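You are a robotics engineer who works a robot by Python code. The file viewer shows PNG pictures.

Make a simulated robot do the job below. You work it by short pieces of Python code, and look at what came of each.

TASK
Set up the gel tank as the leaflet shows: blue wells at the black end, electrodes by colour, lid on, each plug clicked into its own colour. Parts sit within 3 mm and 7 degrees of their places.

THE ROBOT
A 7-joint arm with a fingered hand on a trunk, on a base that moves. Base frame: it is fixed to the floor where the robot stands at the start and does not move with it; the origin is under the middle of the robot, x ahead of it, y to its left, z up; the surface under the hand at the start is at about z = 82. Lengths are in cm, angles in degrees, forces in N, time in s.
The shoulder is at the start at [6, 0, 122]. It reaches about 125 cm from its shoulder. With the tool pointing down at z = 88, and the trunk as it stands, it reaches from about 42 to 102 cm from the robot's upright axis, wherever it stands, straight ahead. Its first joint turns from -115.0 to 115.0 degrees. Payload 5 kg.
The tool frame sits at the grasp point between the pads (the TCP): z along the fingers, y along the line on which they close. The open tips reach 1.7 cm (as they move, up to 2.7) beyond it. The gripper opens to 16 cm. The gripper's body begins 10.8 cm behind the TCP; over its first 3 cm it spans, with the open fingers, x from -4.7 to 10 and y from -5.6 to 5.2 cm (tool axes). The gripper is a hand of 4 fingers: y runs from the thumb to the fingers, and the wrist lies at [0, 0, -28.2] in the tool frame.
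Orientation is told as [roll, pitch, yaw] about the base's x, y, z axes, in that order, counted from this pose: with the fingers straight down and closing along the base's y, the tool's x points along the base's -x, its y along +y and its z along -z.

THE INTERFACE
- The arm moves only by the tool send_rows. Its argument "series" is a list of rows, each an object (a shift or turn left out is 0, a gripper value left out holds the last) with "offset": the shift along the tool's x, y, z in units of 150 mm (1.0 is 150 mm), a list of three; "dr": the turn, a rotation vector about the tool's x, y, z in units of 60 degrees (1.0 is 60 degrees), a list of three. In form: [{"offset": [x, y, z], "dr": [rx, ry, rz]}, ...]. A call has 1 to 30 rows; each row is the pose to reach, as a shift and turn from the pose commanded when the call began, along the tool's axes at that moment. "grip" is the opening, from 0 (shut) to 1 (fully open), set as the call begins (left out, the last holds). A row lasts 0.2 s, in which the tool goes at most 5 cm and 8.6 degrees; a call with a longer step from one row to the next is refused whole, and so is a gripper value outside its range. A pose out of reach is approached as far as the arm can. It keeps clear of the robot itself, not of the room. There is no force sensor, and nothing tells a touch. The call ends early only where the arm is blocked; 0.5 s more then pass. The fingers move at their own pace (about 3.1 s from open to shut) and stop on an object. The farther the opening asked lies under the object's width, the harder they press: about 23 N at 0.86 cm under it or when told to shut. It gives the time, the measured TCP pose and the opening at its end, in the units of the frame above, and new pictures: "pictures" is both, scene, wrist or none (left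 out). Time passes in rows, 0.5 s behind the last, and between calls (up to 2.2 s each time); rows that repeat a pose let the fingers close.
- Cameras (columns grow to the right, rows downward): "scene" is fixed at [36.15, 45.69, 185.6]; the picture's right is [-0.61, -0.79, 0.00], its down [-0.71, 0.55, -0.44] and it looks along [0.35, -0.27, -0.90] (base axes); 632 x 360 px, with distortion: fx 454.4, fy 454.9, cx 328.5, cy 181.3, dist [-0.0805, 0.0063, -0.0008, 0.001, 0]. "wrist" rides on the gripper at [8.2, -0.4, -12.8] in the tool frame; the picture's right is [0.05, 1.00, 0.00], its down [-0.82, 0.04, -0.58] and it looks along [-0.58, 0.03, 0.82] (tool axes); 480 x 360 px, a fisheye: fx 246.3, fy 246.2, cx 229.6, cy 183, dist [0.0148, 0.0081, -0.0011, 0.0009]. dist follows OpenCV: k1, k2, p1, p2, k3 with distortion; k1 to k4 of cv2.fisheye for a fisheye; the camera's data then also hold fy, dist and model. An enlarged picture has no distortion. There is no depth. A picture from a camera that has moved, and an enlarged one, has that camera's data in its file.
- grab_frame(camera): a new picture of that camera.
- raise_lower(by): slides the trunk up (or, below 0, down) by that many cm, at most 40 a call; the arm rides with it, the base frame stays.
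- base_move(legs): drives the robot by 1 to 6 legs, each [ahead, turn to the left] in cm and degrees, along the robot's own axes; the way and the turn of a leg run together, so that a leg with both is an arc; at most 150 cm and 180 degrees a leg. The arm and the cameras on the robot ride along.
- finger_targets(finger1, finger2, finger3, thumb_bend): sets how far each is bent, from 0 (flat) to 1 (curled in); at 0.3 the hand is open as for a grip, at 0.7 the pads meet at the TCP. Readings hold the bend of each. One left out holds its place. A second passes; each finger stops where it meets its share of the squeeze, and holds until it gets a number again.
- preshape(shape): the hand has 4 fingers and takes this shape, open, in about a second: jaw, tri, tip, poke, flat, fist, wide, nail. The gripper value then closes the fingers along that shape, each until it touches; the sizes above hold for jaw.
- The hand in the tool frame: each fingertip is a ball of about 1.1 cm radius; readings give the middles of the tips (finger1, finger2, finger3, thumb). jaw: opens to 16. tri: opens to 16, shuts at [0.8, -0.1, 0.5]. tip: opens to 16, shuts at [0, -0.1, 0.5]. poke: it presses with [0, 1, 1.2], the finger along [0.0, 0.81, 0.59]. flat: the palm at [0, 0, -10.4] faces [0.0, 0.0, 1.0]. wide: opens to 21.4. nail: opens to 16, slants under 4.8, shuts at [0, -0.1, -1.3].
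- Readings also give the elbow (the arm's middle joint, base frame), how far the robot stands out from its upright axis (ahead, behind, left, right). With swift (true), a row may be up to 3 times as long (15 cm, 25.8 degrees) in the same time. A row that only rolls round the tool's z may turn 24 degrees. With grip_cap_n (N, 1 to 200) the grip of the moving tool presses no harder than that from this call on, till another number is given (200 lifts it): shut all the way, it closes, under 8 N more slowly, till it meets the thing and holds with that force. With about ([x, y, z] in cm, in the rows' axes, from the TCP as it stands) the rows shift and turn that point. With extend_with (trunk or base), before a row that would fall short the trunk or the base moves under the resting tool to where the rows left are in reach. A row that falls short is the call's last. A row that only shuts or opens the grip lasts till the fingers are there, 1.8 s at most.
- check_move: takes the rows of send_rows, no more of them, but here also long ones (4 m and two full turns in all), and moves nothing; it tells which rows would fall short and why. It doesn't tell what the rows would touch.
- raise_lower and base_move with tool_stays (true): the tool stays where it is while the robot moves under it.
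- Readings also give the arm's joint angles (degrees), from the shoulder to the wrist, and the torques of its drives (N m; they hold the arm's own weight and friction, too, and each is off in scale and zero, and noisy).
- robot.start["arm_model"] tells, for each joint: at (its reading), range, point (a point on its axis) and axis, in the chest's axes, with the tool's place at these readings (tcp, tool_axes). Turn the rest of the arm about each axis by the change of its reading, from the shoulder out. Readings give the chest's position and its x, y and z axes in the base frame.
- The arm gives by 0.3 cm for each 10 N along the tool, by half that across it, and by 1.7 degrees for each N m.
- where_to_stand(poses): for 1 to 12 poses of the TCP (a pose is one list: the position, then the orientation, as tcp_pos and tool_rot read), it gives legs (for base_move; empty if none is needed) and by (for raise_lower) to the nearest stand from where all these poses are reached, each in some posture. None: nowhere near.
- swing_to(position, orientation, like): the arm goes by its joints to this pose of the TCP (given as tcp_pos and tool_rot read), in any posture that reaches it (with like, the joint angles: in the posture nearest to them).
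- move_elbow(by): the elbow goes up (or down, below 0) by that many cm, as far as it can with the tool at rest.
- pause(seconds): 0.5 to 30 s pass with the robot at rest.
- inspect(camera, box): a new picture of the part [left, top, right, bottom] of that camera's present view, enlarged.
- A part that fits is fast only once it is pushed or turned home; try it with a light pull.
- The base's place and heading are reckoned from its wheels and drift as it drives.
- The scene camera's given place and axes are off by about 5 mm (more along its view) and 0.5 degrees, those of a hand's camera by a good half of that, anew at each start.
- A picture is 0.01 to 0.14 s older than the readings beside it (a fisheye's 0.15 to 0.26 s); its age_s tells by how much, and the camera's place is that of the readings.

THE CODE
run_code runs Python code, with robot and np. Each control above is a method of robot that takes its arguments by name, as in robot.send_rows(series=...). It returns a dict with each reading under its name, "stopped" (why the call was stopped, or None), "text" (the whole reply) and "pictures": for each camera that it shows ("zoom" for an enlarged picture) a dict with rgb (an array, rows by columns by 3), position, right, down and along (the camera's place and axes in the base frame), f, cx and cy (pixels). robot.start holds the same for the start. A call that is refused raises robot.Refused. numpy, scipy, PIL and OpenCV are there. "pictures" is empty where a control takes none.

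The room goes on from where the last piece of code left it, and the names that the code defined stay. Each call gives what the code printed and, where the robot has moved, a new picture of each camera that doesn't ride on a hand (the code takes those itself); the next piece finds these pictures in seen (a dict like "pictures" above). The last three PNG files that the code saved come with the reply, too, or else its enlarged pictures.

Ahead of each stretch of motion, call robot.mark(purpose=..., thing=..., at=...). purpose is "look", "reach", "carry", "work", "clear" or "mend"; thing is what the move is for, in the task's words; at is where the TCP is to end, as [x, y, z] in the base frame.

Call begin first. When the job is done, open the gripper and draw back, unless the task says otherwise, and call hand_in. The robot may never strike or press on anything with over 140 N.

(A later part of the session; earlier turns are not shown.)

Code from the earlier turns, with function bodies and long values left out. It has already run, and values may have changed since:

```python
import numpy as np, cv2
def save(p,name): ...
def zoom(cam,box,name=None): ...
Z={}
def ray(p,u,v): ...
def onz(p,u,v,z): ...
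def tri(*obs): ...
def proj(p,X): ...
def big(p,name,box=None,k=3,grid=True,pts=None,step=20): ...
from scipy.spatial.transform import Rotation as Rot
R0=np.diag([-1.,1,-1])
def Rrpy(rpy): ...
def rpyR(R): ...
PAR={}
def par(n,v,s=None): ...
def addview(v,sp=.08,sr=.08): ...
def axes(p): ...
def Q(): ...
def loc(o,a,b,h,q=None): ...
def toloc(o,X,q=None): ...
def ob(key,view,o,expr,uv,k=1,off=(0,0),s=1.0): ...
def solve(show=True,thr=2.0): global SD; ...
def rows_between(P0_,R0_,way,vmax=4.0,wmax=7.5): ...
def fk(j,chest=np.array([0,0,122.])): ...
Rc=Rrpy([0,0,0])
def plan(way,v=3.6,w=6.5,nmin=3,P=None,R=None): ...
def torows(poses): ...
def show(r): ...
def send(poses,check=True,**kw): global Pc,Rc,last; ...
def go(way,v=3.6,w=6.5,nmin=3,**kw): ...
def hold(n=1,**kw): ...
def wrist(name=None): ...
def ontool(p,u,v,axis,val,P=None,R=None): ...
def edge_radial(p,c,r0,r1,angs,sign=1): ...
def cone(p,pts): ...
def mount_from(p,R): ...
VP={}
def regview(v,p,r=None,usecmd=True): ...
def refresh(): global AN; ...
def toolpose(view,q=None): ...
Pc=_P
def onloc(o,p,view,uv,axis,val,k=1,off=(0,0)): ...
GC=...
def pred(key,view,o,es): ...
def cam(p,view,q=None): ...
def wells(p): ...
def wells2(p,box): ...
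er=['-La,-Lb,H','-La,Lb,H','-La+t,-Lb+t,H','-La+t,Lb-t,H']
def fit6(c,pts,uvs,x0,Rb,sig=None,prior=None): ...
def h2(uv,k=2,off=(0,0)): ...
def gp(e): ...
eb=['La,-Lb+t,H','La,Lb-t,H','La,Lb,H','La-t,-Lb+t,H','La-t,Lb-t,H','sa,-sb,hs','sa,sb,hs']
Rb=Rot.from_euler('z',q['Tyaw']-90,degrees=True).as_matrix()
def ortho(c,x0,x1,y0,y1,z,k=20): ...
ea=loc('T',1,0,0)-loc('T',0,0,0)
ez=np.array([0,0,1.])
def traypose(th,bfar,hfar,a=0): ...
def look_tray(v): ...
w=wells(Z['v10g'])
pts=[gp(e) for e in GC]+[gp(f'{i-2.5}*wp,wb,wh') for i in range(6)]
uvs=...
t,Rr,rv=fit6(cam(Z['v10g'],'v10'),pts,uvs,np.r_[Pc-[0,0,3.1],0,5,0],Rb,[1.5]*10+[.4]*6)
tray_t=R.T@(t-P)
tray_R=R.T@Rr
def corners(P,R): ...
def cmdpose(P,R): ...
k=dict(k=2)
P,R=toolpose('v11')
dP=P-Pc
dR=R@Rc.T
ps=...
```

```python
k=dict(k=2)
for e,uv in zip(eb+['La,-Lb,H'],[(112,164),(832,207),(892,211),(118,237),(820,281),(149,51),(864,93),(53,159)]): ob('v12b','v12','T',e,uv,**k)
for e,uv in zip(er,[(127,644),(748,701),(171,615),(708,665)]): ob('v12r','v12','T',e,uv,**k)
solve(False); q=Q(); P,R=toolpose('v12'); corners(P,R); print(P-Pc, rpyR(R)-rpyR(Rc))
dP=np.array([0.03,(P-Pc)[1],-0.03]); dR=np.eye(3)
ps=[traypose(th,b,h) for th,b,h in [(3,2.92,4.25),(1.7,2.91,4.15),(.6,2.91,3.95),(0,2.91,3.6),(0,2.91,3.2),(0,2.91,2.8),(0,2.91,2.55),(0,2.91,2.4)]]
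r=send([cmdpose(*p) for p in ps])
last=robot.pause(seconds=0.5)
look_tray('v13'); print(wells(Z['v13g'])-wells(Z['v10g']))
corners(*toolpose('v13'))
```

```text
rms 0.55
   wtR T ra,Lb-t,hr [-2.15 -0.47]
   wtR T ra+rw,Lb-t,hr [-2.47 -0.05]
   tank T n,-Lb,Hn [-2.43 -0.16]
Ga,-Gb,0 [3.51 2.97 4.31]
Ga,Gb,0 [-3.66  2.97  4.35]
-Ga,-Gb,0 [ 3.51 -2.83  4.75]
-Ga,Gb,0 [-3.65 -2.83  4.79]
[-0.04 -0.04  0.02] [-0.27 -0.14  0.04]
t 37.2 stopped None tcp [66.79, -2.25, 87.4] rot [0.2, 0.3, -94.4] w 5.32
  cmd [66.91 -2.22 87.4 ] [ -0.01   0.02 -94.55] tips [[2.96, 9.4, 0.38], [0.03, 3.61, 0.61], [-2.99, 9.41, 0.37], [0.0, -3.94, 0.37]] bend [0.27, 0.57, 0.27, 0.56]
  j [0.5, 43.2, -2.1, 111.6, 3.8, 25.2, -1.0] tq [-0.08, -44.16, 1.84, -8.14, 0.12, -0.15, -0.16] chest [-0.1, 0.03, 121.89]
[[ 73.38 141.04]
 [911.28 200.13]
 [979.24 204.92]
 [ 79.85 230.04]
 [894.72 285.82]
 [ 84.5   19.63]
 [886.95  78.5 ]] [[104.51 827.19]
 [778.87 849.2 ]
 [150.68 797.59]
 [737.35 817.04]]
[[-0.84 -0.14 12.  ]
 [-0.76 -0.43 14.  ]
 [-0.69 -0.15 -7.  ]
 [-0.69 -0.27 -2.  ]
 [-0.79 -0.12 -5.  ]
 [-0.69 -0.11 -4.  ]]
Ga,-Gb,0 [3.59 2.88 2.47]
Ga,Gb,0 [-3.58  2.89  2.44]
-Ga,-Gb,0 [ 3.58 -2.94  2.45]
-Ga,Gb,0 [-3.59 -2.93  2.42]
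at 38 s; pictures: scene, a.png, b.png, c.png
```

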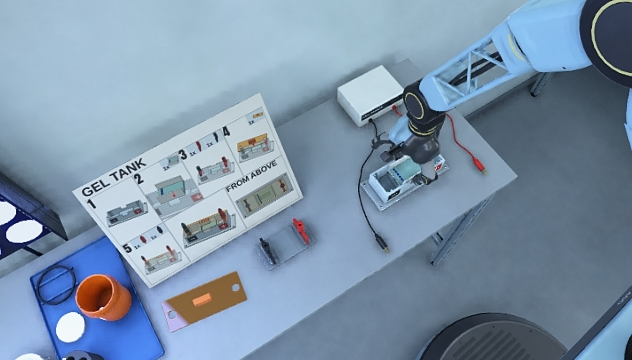

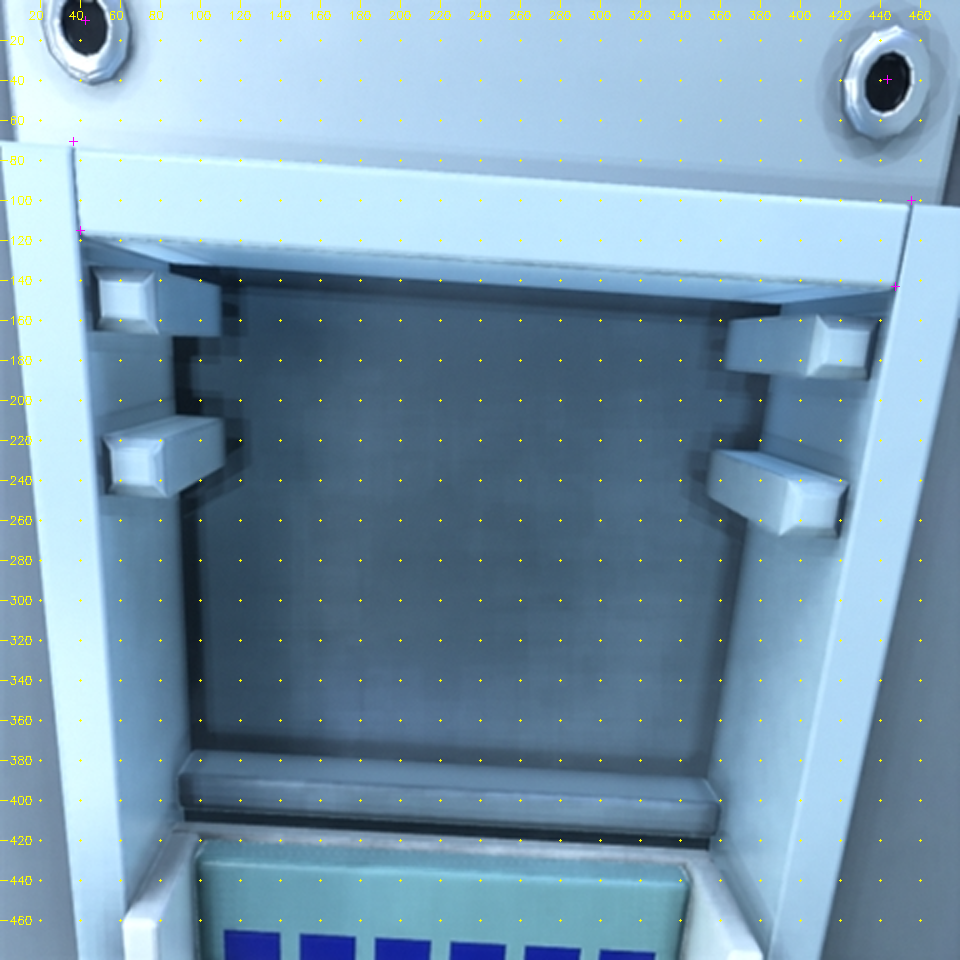

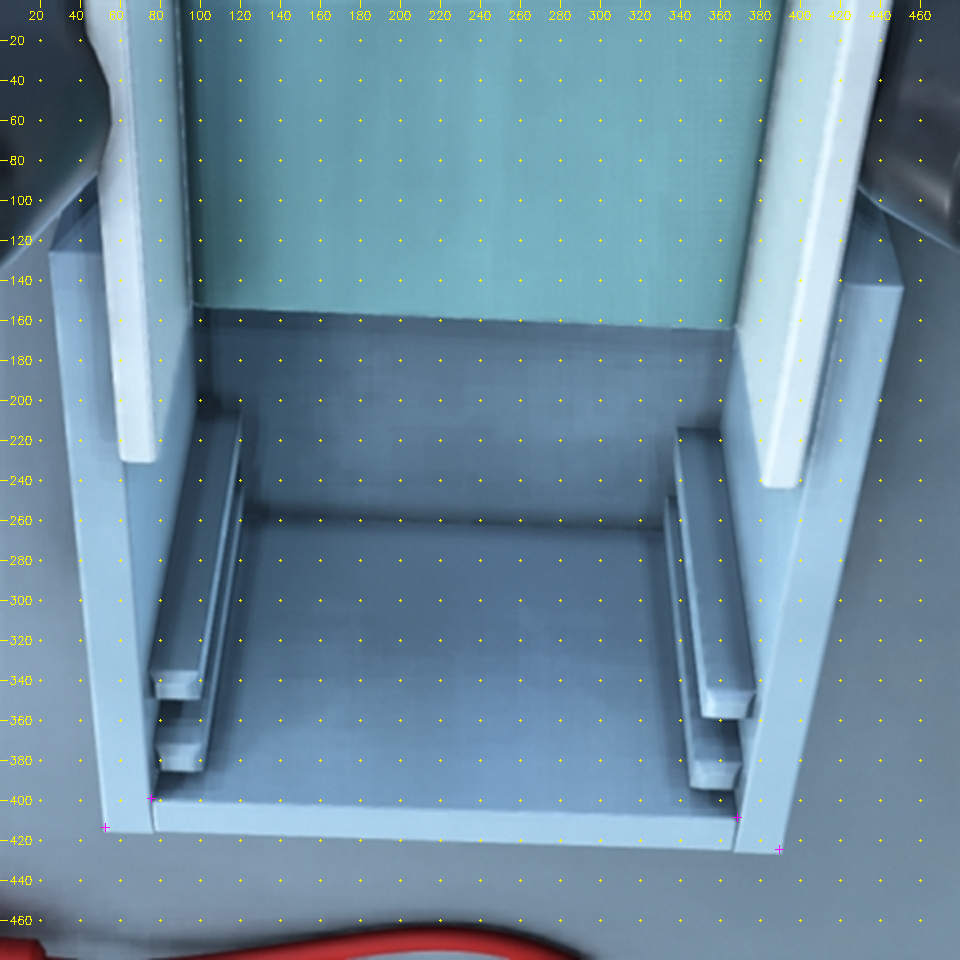

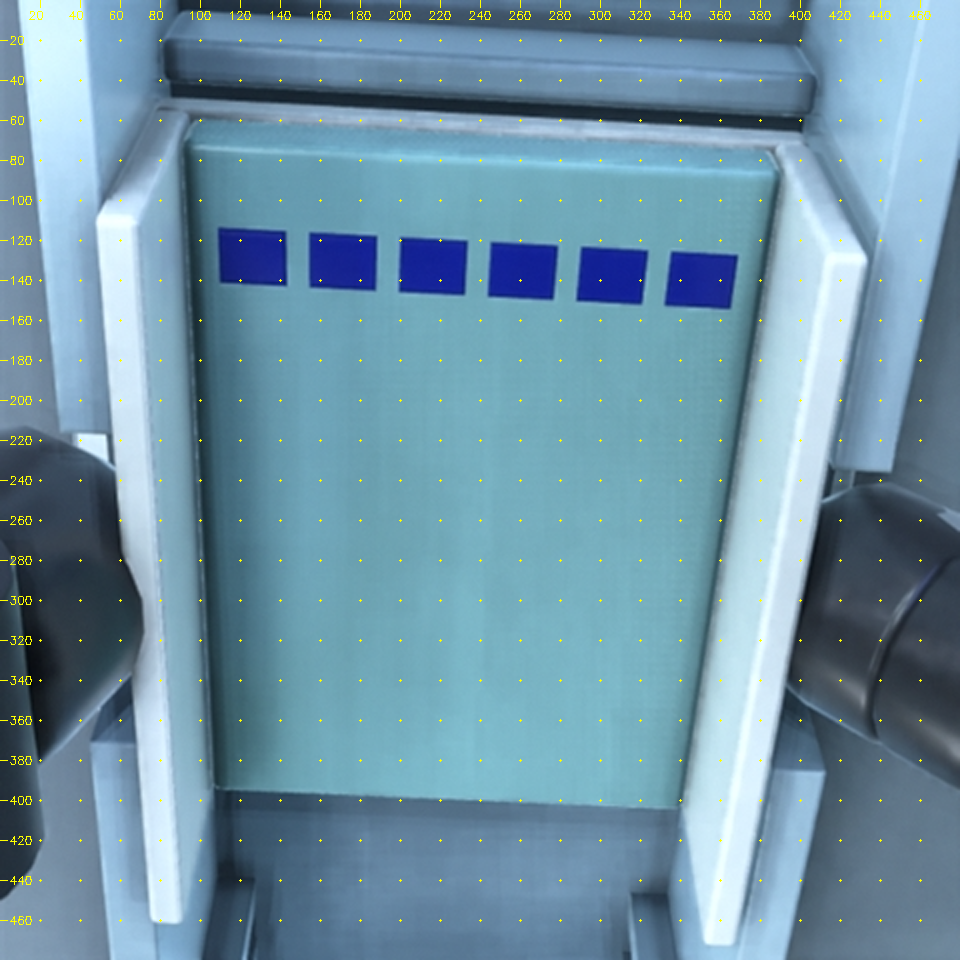

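```python
k=dict(k=2)
for e,uv in [('La,-Lb+t,H',(73,147)),('La,Lb-t,H',(912,203)),('La-t,-Lb+t,H',(80,235)),('La-t,Lb-t,H',(897,287)),('sa,-sb,hs',(88,26)),('sa,sb,hs',(890,82))]: ob('v13b','v13','T',e,uv,**k)
for e,uv in zip(er,[(107,831),(782,853),(154,800),(738,820)]): ob('v13r','v13','T',e,uv,**k)
solve(False,thr=3); q=Q(); P,R=toolpose('v13'); corners(P,R)
a_off=toloc('T',P+R@tray_t)[0]
r=send([(Pc-ea*a_off*s-ez*z,Rc) for s,z in [(1,.15),(1,.32),(1,.42)]])
print(wells(zoom('wrist',[165,88,295,218]))-wells(Z['v10g']))
```

```text
rms 0.55
Ga,-Gb,0 [3.61 2.86 2.45]
Ga,Gb,0 [-3.56  2.86  2.43]
-Ga,-Gb,0 [ 3.61 -2.96  2.44]
-Ga,Gb,0 [-3.56 -2.95  2.41]
t 38.7 stopped None tcp [66.94, -2.29, 87.0] rot [0.3, 0.3, -94.4] w 5.29
  cmd [66.91 -2.24 86.98] [ -0.01   0.02 -94.55] tips [[2.96, 9.4, 0.38], [0.03, 3.61, 0.61], [-2.99, 9.41, 0.37], [0.0, -3.94, 0.37]] bend [0.27, 0.57, 0.27, 0.56]
  j [0.5, 43.6, -2.1, 111.5, 3.9, 24.8, -1.0] tq [-0.14, -43.15, 1.81, -8.16, 0.07, -0.31, -0.13] chest [-0.11, 0.04, 121.9]
[[ -0.98  -0.4    1.  ]
 [ -1.    -0.46  -3.  ]
 [ -0.82  -0.39 -25.  ]
 [ -0.75  -0.44 -16.  ]
 [ -0.78  -0.35 -14.  ]
 [ -0.6   -0.29 -18.  ]]
at 39 s; pictures: scene, 135_zoom.png
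```

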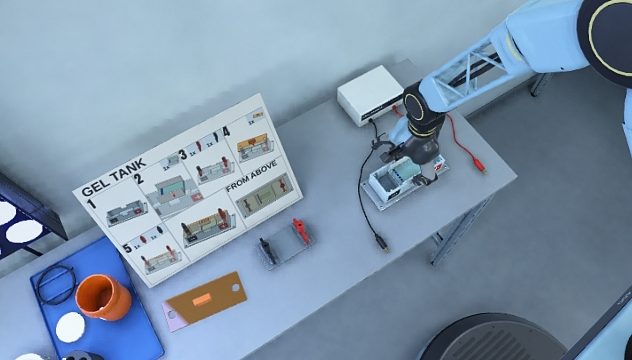

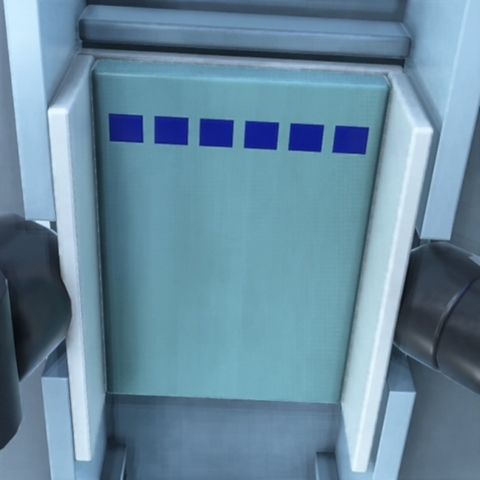

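```python
robot.mark(purpose='clear',thing='gel tray',at=Pc.tolist())
r=hold(3,grip=7.2/16,grip_cap_n=200)
Z['v14g']=zoom('wrist',[160,85,300,225]); regview('v14',Z['v14g']); big(Z['v14g'],'a.png',k=2); print(wells(Z['v14g']))
Z['elR']=zoom('scene',[280,210,325,250]); Z['elB']=zoom('scene',[248,232,293,272])
big(Z['elR'],'b.png',[150,0,480,357],k=2.6); big(Z['elB'],'c.png',[150,0,480,357],k=2.6)
```

```text
t 40.4 stopped None tcp [66.92, -2.28, 86.98] rot [0.2, 0.3, -94.4] w 7.2
  cmd [66.91 -2.24 86.98] [ -0.01   0.02 -94.55] tips [[3.07, 12.36, -1.46], [0.03, 4.66, 0.63], [-3.09, 12.06, -1.07], [-0.06, -4.83, 0.43]] bend [0.02, 0.52, 0.04, 0.52]
  j [0.5, 43.6, -2.1, 111.5, 3.9, 24.8, -1.0] tq [0.17, -43.52, 1.79, -8.66, 0.05, -0.17, -0.13] chest [-0.12, 0.04, 121.89]
[[136.29 127.42 758.  ]
 [177.41 129.76 761.  ]
 [218.52 131.8  774.  ]
 [259.4  133.98 782.  ]
 [300.27 136.14 767.  ]
 [340.85 138.2  755.  ]]
at 40 s; pictures: scene, a.png, b.png, c.png
```

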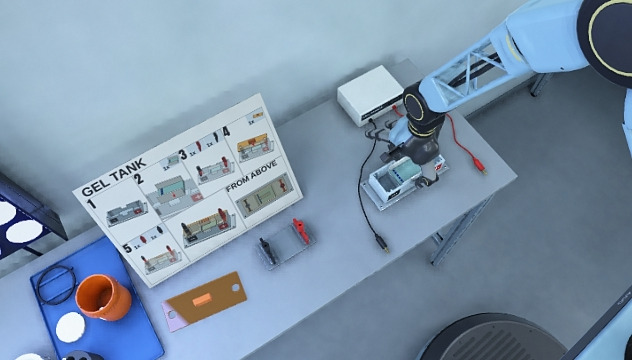

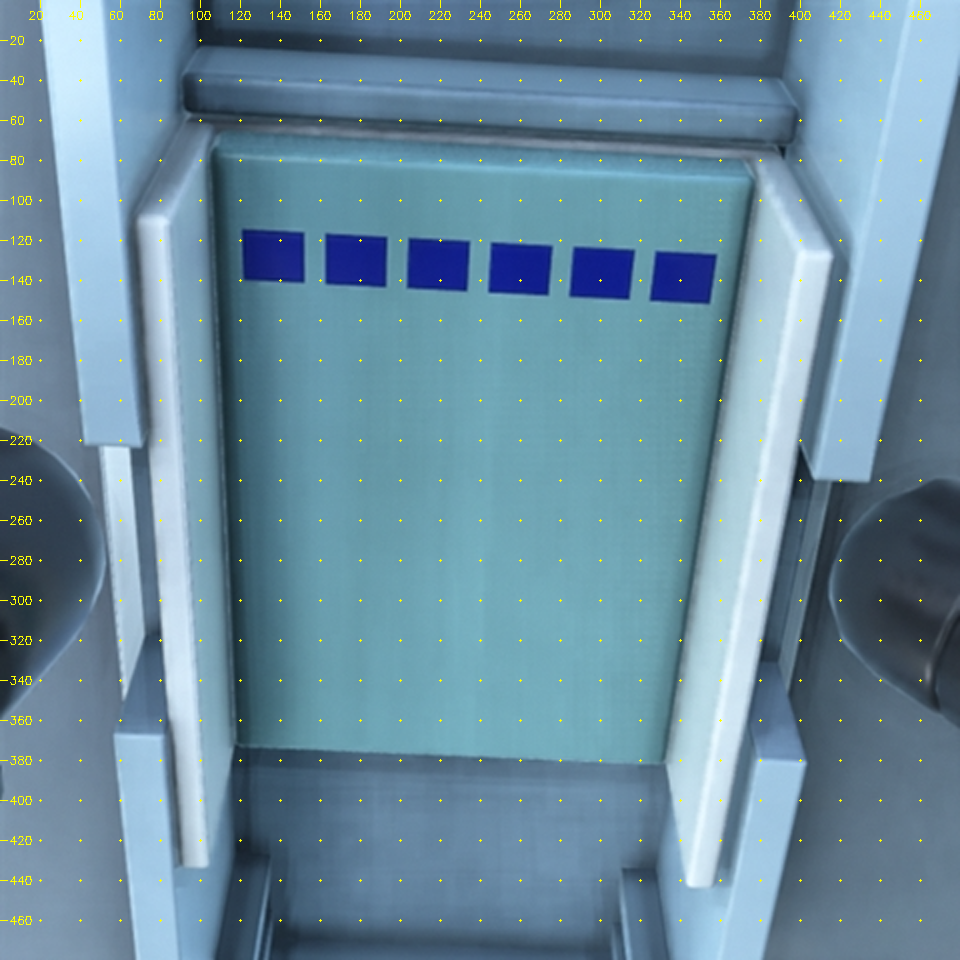

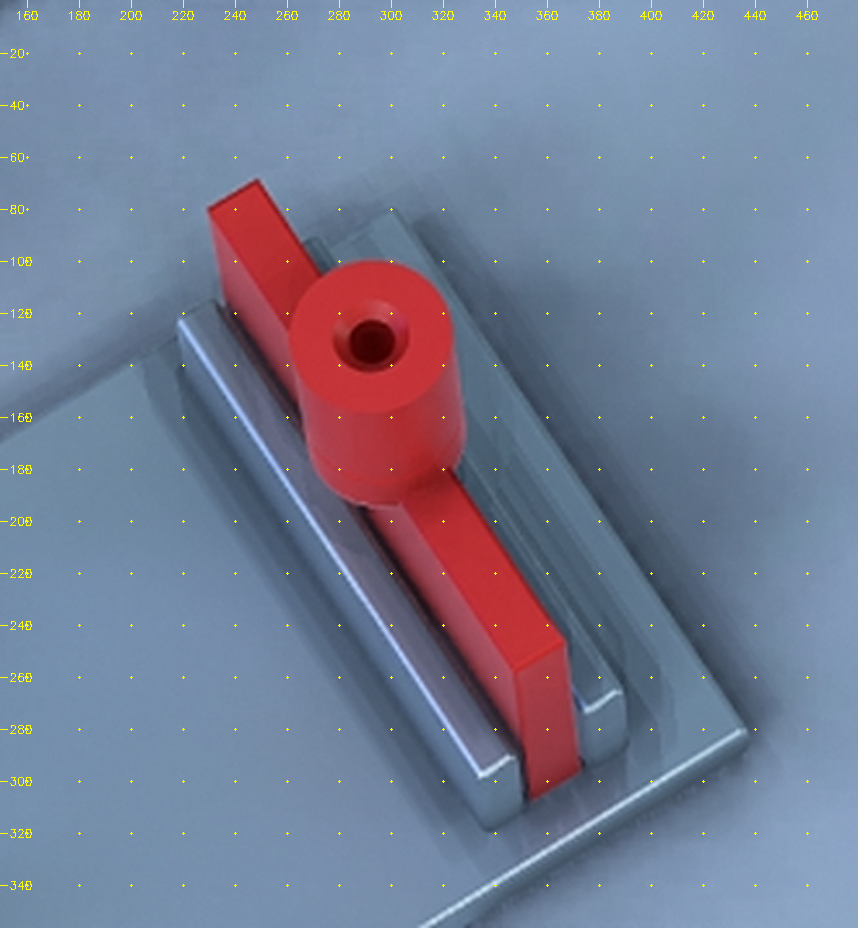

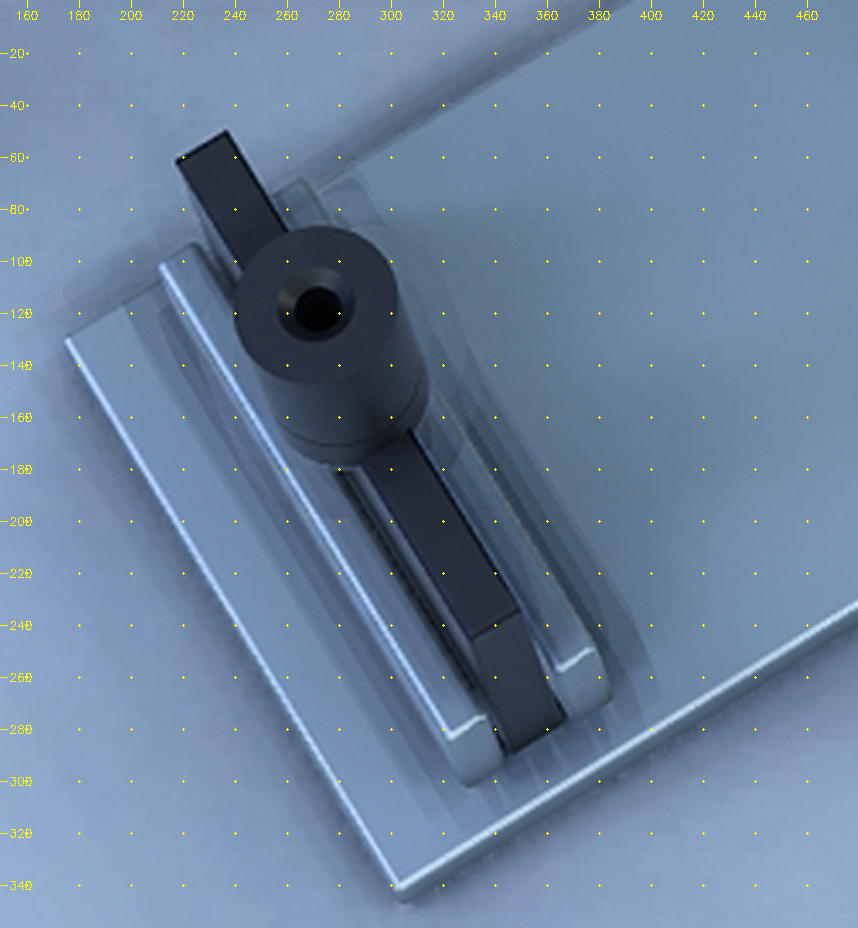

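```python
w=wells(Z['v14g'])
pts=[gp(e) for e in GC[:8]]+[gp(f'{i-2.5}*wp,wb,wh') for i in range(6)]
uvs=list(h2([(833,249),(796,247),(713,888),(686,887),(137,211),(171,213),(180,866),(209,867)]))+list(w[:,:2])
t,Rr,rv=fit6(cam(Z['v14g'],'v14'),pts,uvs,np.r_[Pc-[0,0,3.1],0,0,0],Rb,[1.5]*8+[.4]*6); print('tray seated',toloc('T',t),rv)
for n,v in dict(Rx=71,Ry=28,Ryaw=-4,Kx=71,Ky=37,Kyaw=-4,Ea=.3,Eb=2.9,Eh=4.2,Ep=7).items(): par(n,v)
par('E0',.45,.1)
k=dict(k=2.6,off=(150,0))
for e,uv in [('Ea,Eb,Eh',(207,208)),('-Ea,Eb,Eh',(258,178)),('Ea,-Eb,Eh',(515,671)),('-Ea,-Eb,Eh',(566,641)),('Ea,-Eb,E0',(531,801)),('-Ea,-Eb,E0',(581,772)),('0,0,Ep',(371,336))]: ob('elR','S','R',e,uv,**k)
for e,uv in [('Ea,Eb,Eh',(175,160)),('-Ea,Eb,Eh',(227,129)),('Ea,-Eb,Eh',(470,640)),('-Ea,-Eb,Eh',(522,610)),('Ea,-Eb,E0',(510,756)),('-Ea,-Eb,E0',(563,724)),('0,0,Ep',(316,304))]: ob('elB','S','K',e,uv,**k)
solve(thr=3); q=Q()
print(onloc('R',Z['elR'],'S',(289,340),2,q['Ep'],2.6,(150,0)),onloc('R',Z['elR'],'S',(453,335),2,q['Ep'],2.6,(150,0)),onloc('R',Z['elR'],'S',(333,337),2,q['Ep'],2.6,(150,0)),onloc('R',Z['elR'],'S',(409,337),2,q['Ep'],2.6,(150,0)))
```

```text
fit rms 0.41 sd [0.01 0.01 0.02 0.25 0.33 0.14]
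tray seated [ 0.04 -0.06  1.79] [-0.08  0.11 -0.01]
rms 0.54
St0=-0.23(0.28) Sr0=0.29(0.15) St1=-0.46(0.30) Sr1=0.02(0.13) St2=0.53(0.25) Sr2=0.03(0.12) Wt0=0.01(0.03) Wr0=0.07(0.06) Wt1=0.02(0.05) Wr1=0.01(0.08) Wt2=0.30(0.09) Wr2=-0.17(0.11) Tx=66.85(0.03) Ty=-2.24(0.03) Tyaw=-4.46(0.12) La=8.97(0.02) Lb=3.47(0.01) H=5.12(0.06) t=0.49(0.00) n=1.59(0.01) Hn=3.40(0.06) Ba=10.93(0.03) Bb=4.45(0.02) sa=10.17(0.03) sb=3.68(0.01) hs=0.75(0.06) ra=3.66(0.02) rw=0.35(0.02) hr=2.03(0.06) hb=0.50(0.06) Gx=88.87(0.05) Gy=5.79(0.05) Gyaw=1.41(0.14) Ga=2.91(0.01) Gb=3.58(0.01) Gh=3.06(0.03) gt=0.30(0.01) z0=82.03(0.12) Wf=0.03(0.16) wp=0.80(0.00) wb=-2.53(0.01) wh=1.02(0.03) Rx=70.27(0.08) Ry=27.96(0.07) Ryaw=-4.43(0.26) Kx=70.97(0.09) Ky=36.94(0.08) Kyaw=-4.57(0.26) Ea=0.30(0.01) Eb=2.94(0.01) Eh=4.41(0.12) Ep=6.81(0.13) E0=0.45(0.10)
[0.7  0.4  6.81] [-0.67 -0.43  6.81] [0.32 0.19 6.81] [-0.3  -0.21  6.81]
at 40 s; pictures: none, as the robot has not moved
```

```python
q=Q(); Re=Rrpy([0,0,-4.5]); hov=loc('K',0.1,0,q['Ep']+2.6)
robot.mark(purpose='reach',thing='black electrode',at=loc('K',0.1,0,q['Ep']-.25).tolist())
r=go([(Pc+[0,0,3.6],Rc)],v=2.0)
r=go([(Pc+[0,3,3],Rrpy([0,0,-75])),([68.5,18,95],Rrpy([0,0,-22])),(hov+[-.3,-3,2.2],Rrpy([0,0,-6])),(hov,Re)],v=3.6,w=6.7,grip=4/16)
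last=robot.pause(seconds=0.5)
Z['v15']=wrist('a.png'); regview('v15',Z['v15'])
```

```text
t 41.6 stopped None tcp [66.92, -2.22, 90.57] rot [0.2, 0.3, -94.4] w 7.2
  cmd [66.91 -2.24 90.58] [ -0.01   0.02 -94.55] tips [[3.07, 12.36, -1.46], [0.03, 4.66, 0.63], [-2.95, 12.18, -1.23], [-0.06, -4.83, 0.43]] bend [0.02, 0.52, 0.03, 0.52]
  j [0.4, 40.1, -2.3, 111.9, 3.6, 27.8, -0.9] tq [0.95, -41.86, 1.23, -9.5, -0.02, -0.18, -0.19] chest [-0.12, 0.04, 121.89]
t 45.7 stopped None tcp [70.89, 37.13, 91.75] rot [0.2, 0.0, -4.6] w 4.01
  cmd [70.97 37.04 91.43] [ 0.   0.  -4.5] tips [[3.05, 12.52, -1.48], [0.01, 3.05, 0.69], [-3.03, 12.47, -1.58], [-0.01, -3.28, 0.42]] bend [0.02, 0.6, 0.02, 0.6]
  j [-17.4, 50.9, 18.5, 88.6, -20.6, 43.8, -40.9] tq [0.95, -50.91, 6.51, -11.64, 0.0, -0.22, -0.14] chest [-0.12, 0.07, 121.89]
at 46 s; pictures: scene, a.png
```

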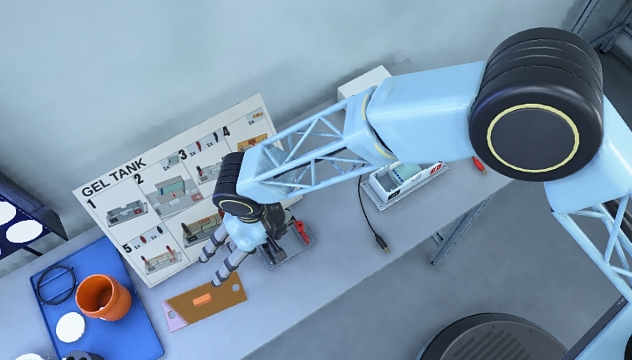

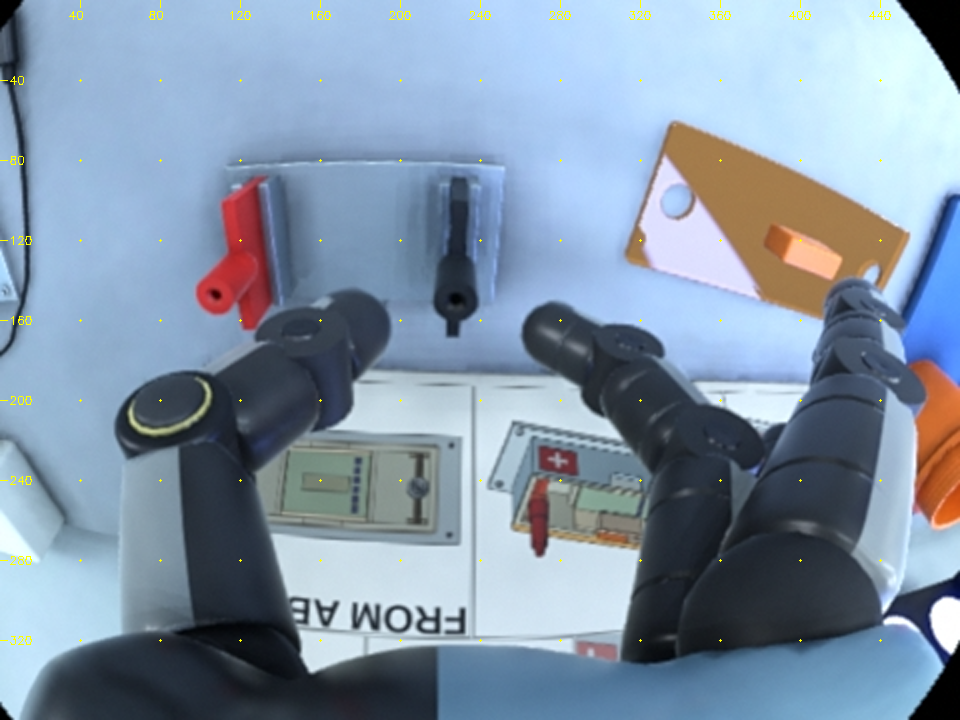

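```python
show(last)
Z['v15k']=zoom('wrist',[185,80,275,175]); Z['v15r']=zoom('wrist',[75,80,165,170]); Z['v15l']=zoom('wrist',[305,50,465,175])
EC=['Ea,Eb,Eh','-Ea,Eb,Eh','Ea,-Eb,Eh','-Ea,-Eb,Eh','Ea,-Eb,E0','-Ea,-Eb,E0','0,0,Ep']
a=pred('v15k','v15','K',EC); b=pred('v15r','v15','R',EC); print(a*2+.5,b*2+.5)
def gam(p,g=.6):
    d=dict(p); d['rgb']=(255*(p['rgb']/255.)**g).astype(np.uint8); return d
big(gam(Z['v15k']),'a.png',k=2,pts=a); big(Z['v15r'],'b.png',k=2,pts=b); big(Z['v15l'],'c.png',k=2)
```

```text
t 46.2 stopped None tcp [70.91, 37.14, 91.73] rot [0.3, -0.1, -4.6] w 4.01
  cmd [70.97 37.04 91.43] [ 0.   0.  -4.5] tips [[3.05, 12.52, -1.48], [0.01, 3.05, 0.69], [-3.03, 12.47, -1.58], [-0.01, -3.28, 0.42]] bend [0.02, 0.6, 0.02, 0.6]
  j [-17.4, 50.9, 18.5, 88.7, -20.6, 43.6, -40.9] tq [0.32, -49.84, 6.54, -11.57, 0.06, -0.34, -0.17] chest [-0.11, 0.06, 121.89]
[[465.88 895.67]
 [400.01 892.78]
 [505.36 233.22]
 [426.71 229.02]
 [499.46 103.14]
 [433.14  99.48]
 [445.8  727.73]] [[626.17 872.55]
 [569.94 870.2 ]
 [491.74 306.44]
 [424.23 303.01]
 [646.91 205.06]
 [590.29 202.08]
 [425.99 723.21]]
at 46 s; pictures: a.png, b.png, c.png
```

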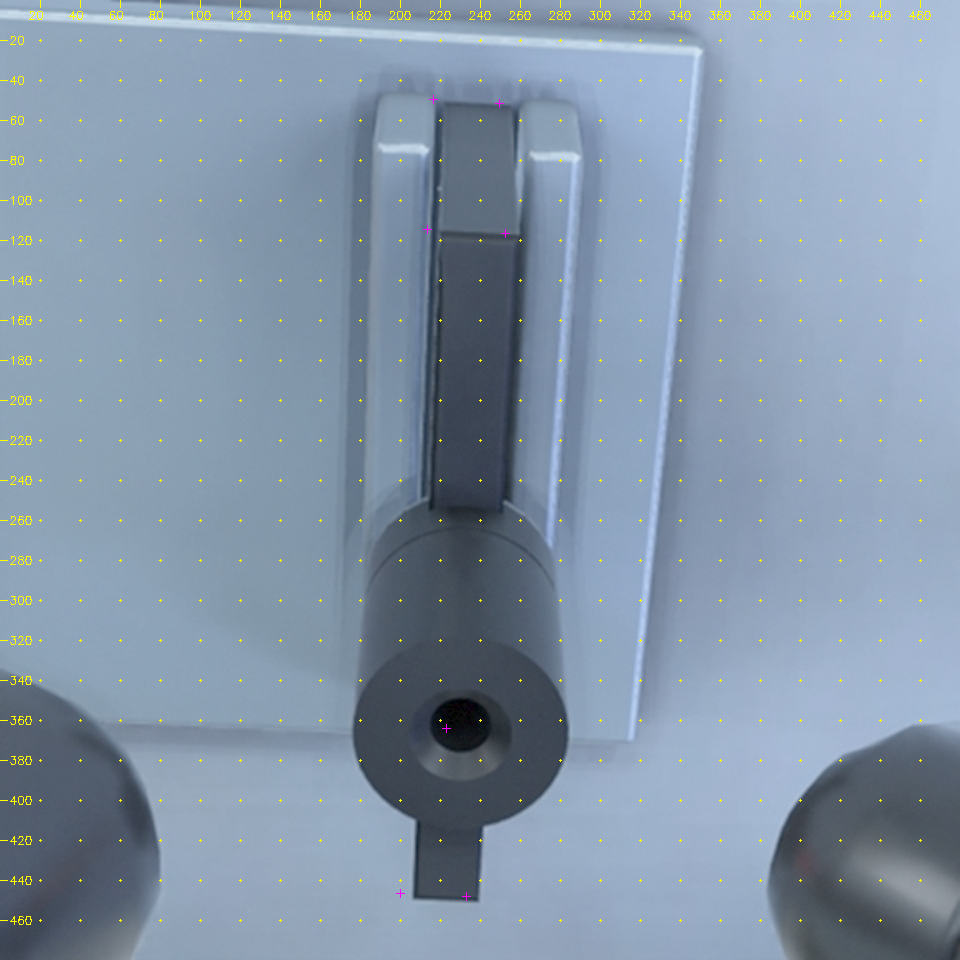

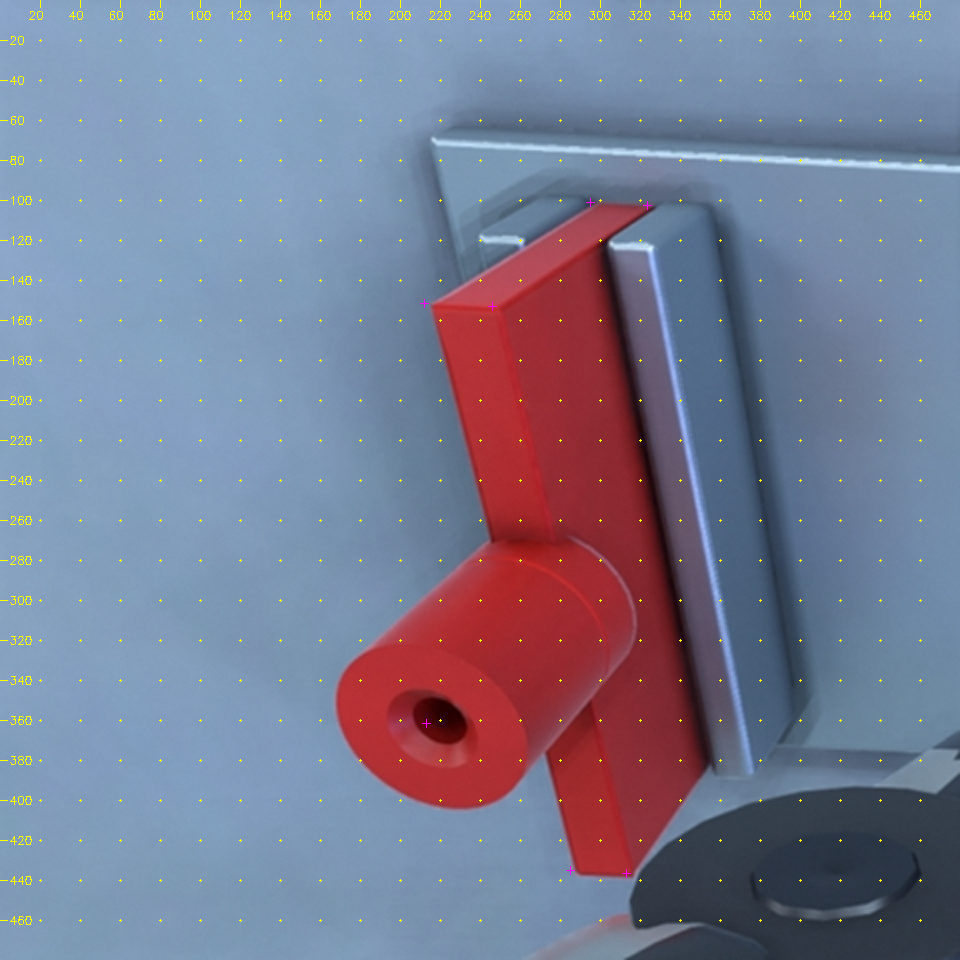

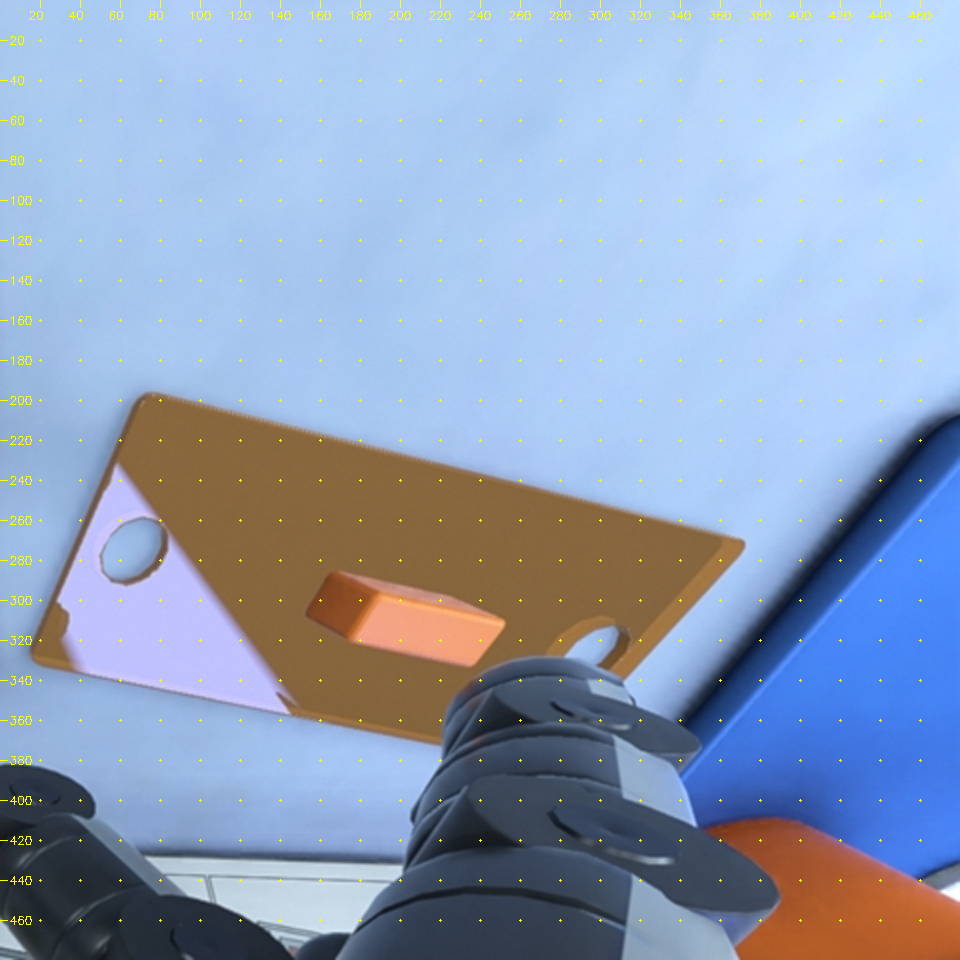

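```python
k=dict(k=2)
for e,uv in zip(EC,[(478,902),(413,899),(520,236),(438,232),(512,106),(444,103),(461,734)]): ob('v15k','v15','K',e,uv,**k)
for e,uv in zip(EC,[(633,878),(577,875),(499,308),(431,305),(655,206),(596,203),(432,726)]): ob('v15r','v15','R',e,uv,**k)
VP['v15']['Pc']=None; refresh()
for i in range(3): PAR[f'v15t{i}'][2]=.08
solve(thr=3); q=Q(); P,R=toolpose('v15'); print(P-Pc,rpyR(R)); print('post top in tool',R.T@(loc('K',0,0,q['Ep'])-P))
```

```text
rms 0.53
St0=-0.34(0.25) Sr0=0.25(0.12) St1=-0.53(0.25) Sr1=0.06(0.12) St2=0.34(0.19) Sr2=0.06(0.09) Wt0=0.00(0.03) Wr0=0.08(0.06) Wt1=0.03(0.05) Wr1=-0.00(0.07) Wt2=0.30(0.08) Wr2=-0.15(0.09) Tx=66.84(0.03) Ty=-2.24(0.03) Tyaw=-4.49(0.10) La=8.98(0.02) Lb=3.48(0.01) H=5.12(0.05) t=0.49(0.00) n=1.60(0.01) Hn=3.40(0.06) Ba=10.95(0.02) Bb=4.46(0.02) sa=10.19(0.02) sb=3.69(0.01) hs=0.74(0.06) ra=3.67(0.02) rw=0.35(0.02) hr=2.03(0.06) hb=0.49(0.06) Gx=88.90(0.05) Gy=5.79(0.04) Gyaw=1.38(0.11) Ga=2.91(0.01) Gb=3.59(0.01) Gh=3.06(0.03) gt=0.30(0.01) z0=82.01(0.11) Wf=-0.04(0.15) wp=0.80(0.00) wb=-2.54(0.01) wh=1.02(0.03) Rx=70.25(0.05) Ry=28.03(0.05) Ryaw=-4.44(0.18) Kx=70.96(0.06) Ky=37.02(0.06) Kyaw=-4.50(0.16) Ea=0.30(0.00) Eb=2.94(0.01) Eh=4.52(0.09) Ep=6.91(0.09) E0=0.54(0.09)
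[-0.    0.07  0.14] [ 0.28 -0.02 -4.62]
post top in tool [ 0.   -0.11  2.65]
at 46 s; pictures: none, as the robot has not moved
```

```python
Rn=Rrpy([-0.2,0,-4.42]); tg=Pc+[0,0,-2.92]
r=go([(tg,Rn)],v=1.2,grip=2.8/16)
r=hold(4,grip=0,grip_cap_n=15)
Z['v16k']=zoom('wrist',[175,95,285,205]); regview('v16',Z['v16k']); big(gam(Z['v16k']),'a.png',k=2,pts=pred('v16k','v16','K',EC)); print(pred('v16k','v16','K',EC)*2+.5)
```

```text
t 47.7 stopped None tcp [71.05, 37.07, 88.8] rot [-0.2, 0.3, -4.6] w 2.61
  cmd [70.97 37.04 88.51] [-0.2   0.   -4.42] tips [[2.93, 12.26, -1.37], [-0.06, 2.44, 0.65], [-2.97, 12.37, -1.51], [-0.06, -2.65, 0.49]] bend [0.02, 0.63, 0.02, 0.63]
  j [-17.9, 53.5, 17.7, 87.9, -21.3, 42.3, -40.6] tq [1.2, -50.44, 6.16, -11.06, 0.13, -0.35, -0.14] chest [-0.11, 0.06, 121.89]
t 49.5 stopped None tcp [71.07, 37.03, 88.76] rot [-0.2, 0.3, -4.6] w 1.1
  cmd [70.97 37.04 88.51] [-0.2   0.   -4.42] tips [[3.05, 10.58, 0.04], [0.03, 1.62, 0.63], [-3.01, 10.22, 0.07], [-0.05, -1.77, 0.42]] bend [0.16, 0.67, 0.2, 0.67]
  j [-17.9, 53.5, 17.7, 87.9, -21.3, 42.3, -40.5] tq [0.13, -51.38, 6.78, -11.62, 0.13, -0.01, -0.13] chest [-0.11, 0.06, 121.89]
[[493.49 824.53]
 [426.87 821.51]
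 [539.14 179.4 ]
 [457.47 175.03]
 [530.39  31.7 ]
 [463.42  28.  ]
 [475.54 691.52]]
at 50 s; pictures: scene, a.png
```

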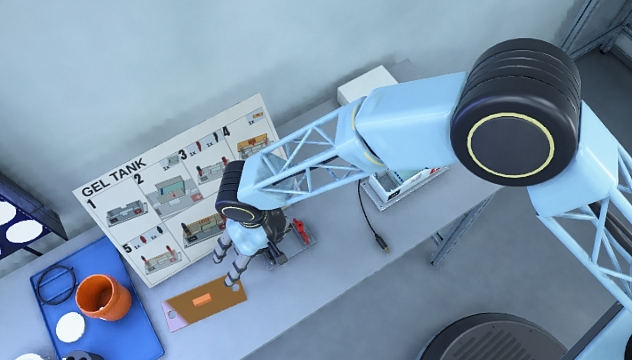

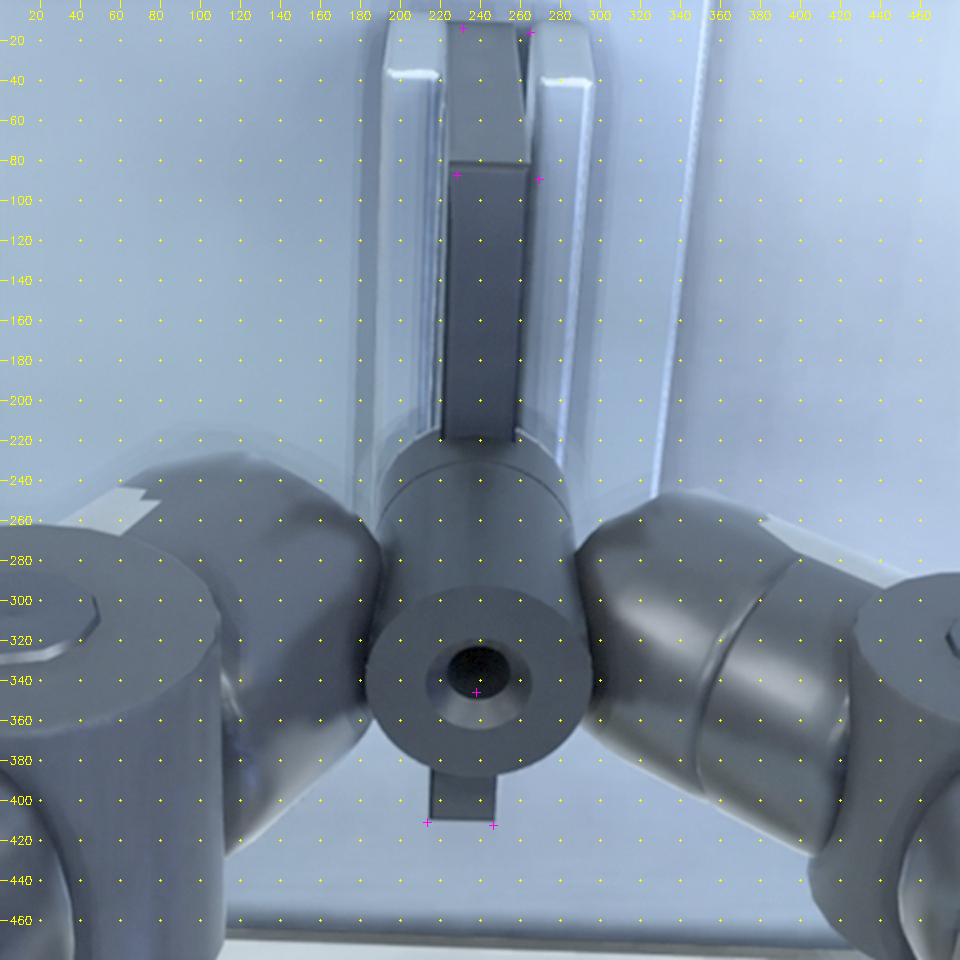

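```python
q=Q(); EL=q['Ep']-q['E0']; PH=q['Eh']-q['E0']; SL=7.58
RT=Rot.from_euler('z',q['Tyaw'],degrees=True).as_matrix()   # columns: b, a, up
el_t=np.array([0.05,-0.08,EL-0.25]); el_R=R0.copy()          # bottom centre and axes in the tool
def elpose(a,th,bn,hn):
    """tool pose with the electrode's near bottom corner at (bn,hn), near side lower by th degrees"""
    Rw=Rot.from_rotvec(-ea*np.radians(th)).as_matrix()@RT
    c=loc('T',a,bn,hn)+Rw@np.array([q['Eb'],0,0]); R=Rw@el_R.T
    return c-R@el_t,R
tg,Rn=elpose(SL,5,-2.72,5.75); print(tg,rpyR(Rn))
robot.mark(purpose='carry',thing='black electrode',at=loc('T',SL,0,7.1).tolist())
r=go([(Pc+[0,0,3],Rc),(Pc+[-.3,-2.5,7.6],Rc),(np.array([68.5,20,96.8]),Rrpy([0,-3,-4.5])),(tg+[0,1.5,1.7],Rn),(tg,Rn)],v=3.0)
last=robot.pause(seconds=0.5)
Z['v17']=wrist('a.png'); regview('v17',Z['v17']); Z['v17k']=zoom('wrist',[170,85,290,205]); big(gam(Z['v17k']),'b.png',k=2)
```

```text
[67.17  5.41 94.12] [-0.   -5.   -4.49]
t 53.0 stopped None tcp [67.17, 5.37, 94.19] rot [-0.1, -4.9, -4.3] w 1.1
  cmd [67.17  5.41 94.12] [-0.   -5.   -4.49] tips [[3.05, 10.58, 0.04], [0.03, 1.62, 0.63], [-3.0, 9.92, 0.28], [-0.05, -1.77, 0.42]] bend [0.16, 0.67, 0.23, 0.67]
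  j [7.8, 36.6, 16.5, 114.8, -24.3, 27.0, -59.1] tq [-0.18, -40.14, 4.97, -9.45, -0.16, -0.35, -0.12] chest [-0.11, 0.04, 121.89]
at 53 s; pictures: scene, a.png, b.png
```

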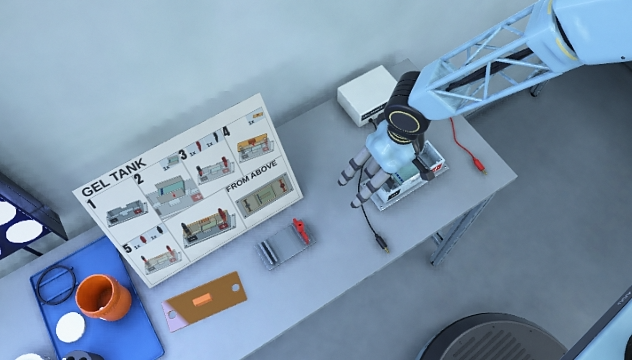

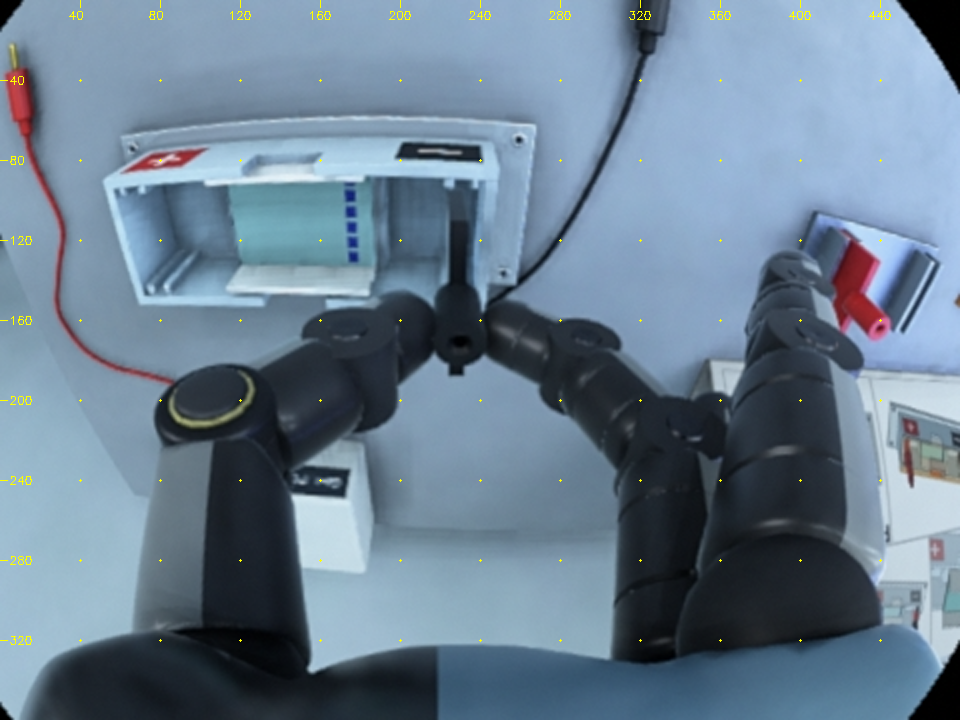

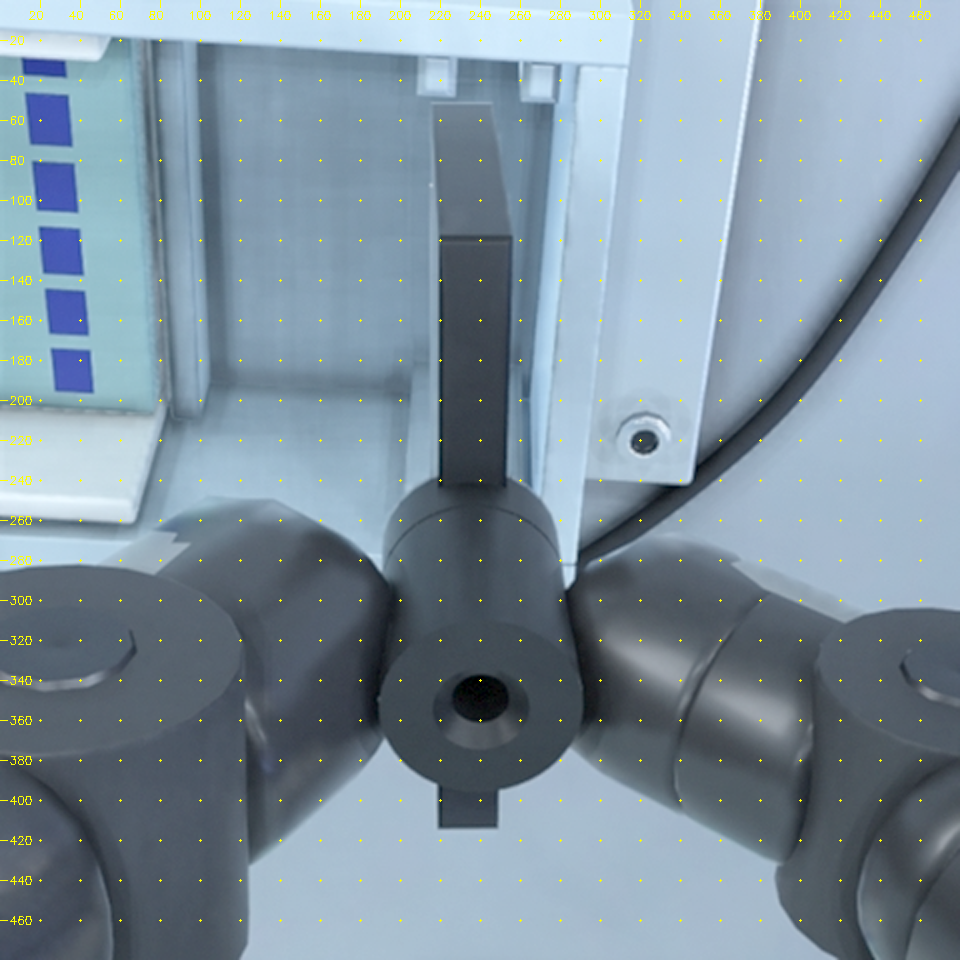

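```python
Z['v17n']=zoom('wrist',[195,55,275,135]); Z['v17t']=zoom('wrist',[45,50,275,165]); 
TE=['La,-Lb,H','La,-Lb+t,H','La-t,-Lb+t,H','sa,-sb,hs','Ba,-Bb,hb']
a=pred('v17n','v17','T',TE); print(a*2+.5)
TE2=['-La,-Lb,H','-La,Lb,H','-La+t,-Lb+t,H','-La+t,Lb-t,H','-sa,-sb,hs','sa,sb,hs','-n,Lb,H','n,Lb,H']
b=pred('v17t','v17','T',TE2); print(b*2+.5)
big(gam(Z['v17n'],.8),'a.png',k=2,pts=a); big(Z['v17t'],'b.png',k=2,pts=b)
Z['v17p']=zoom('wrist',[205,140,255,195]); big(gam(Z['v17p'],.5),'c.png',k=2)
```

```text
[[638.67 401.92]
 [631.13 471.61]
 [563.84 467.55]
 [754.05 217.56]
 [855.15 115.48]]
[[ 90.33 427.75]
 [220.37 686.9 ]
 [123.31 451.7 ]
 [230.64 672.93]
 [156.31 371.93]
 [873.22 653.28]
 [479.44 700.41]
 [589.98 706.18]]
at 53 s; pictures: a.png, b.png, c.png
```

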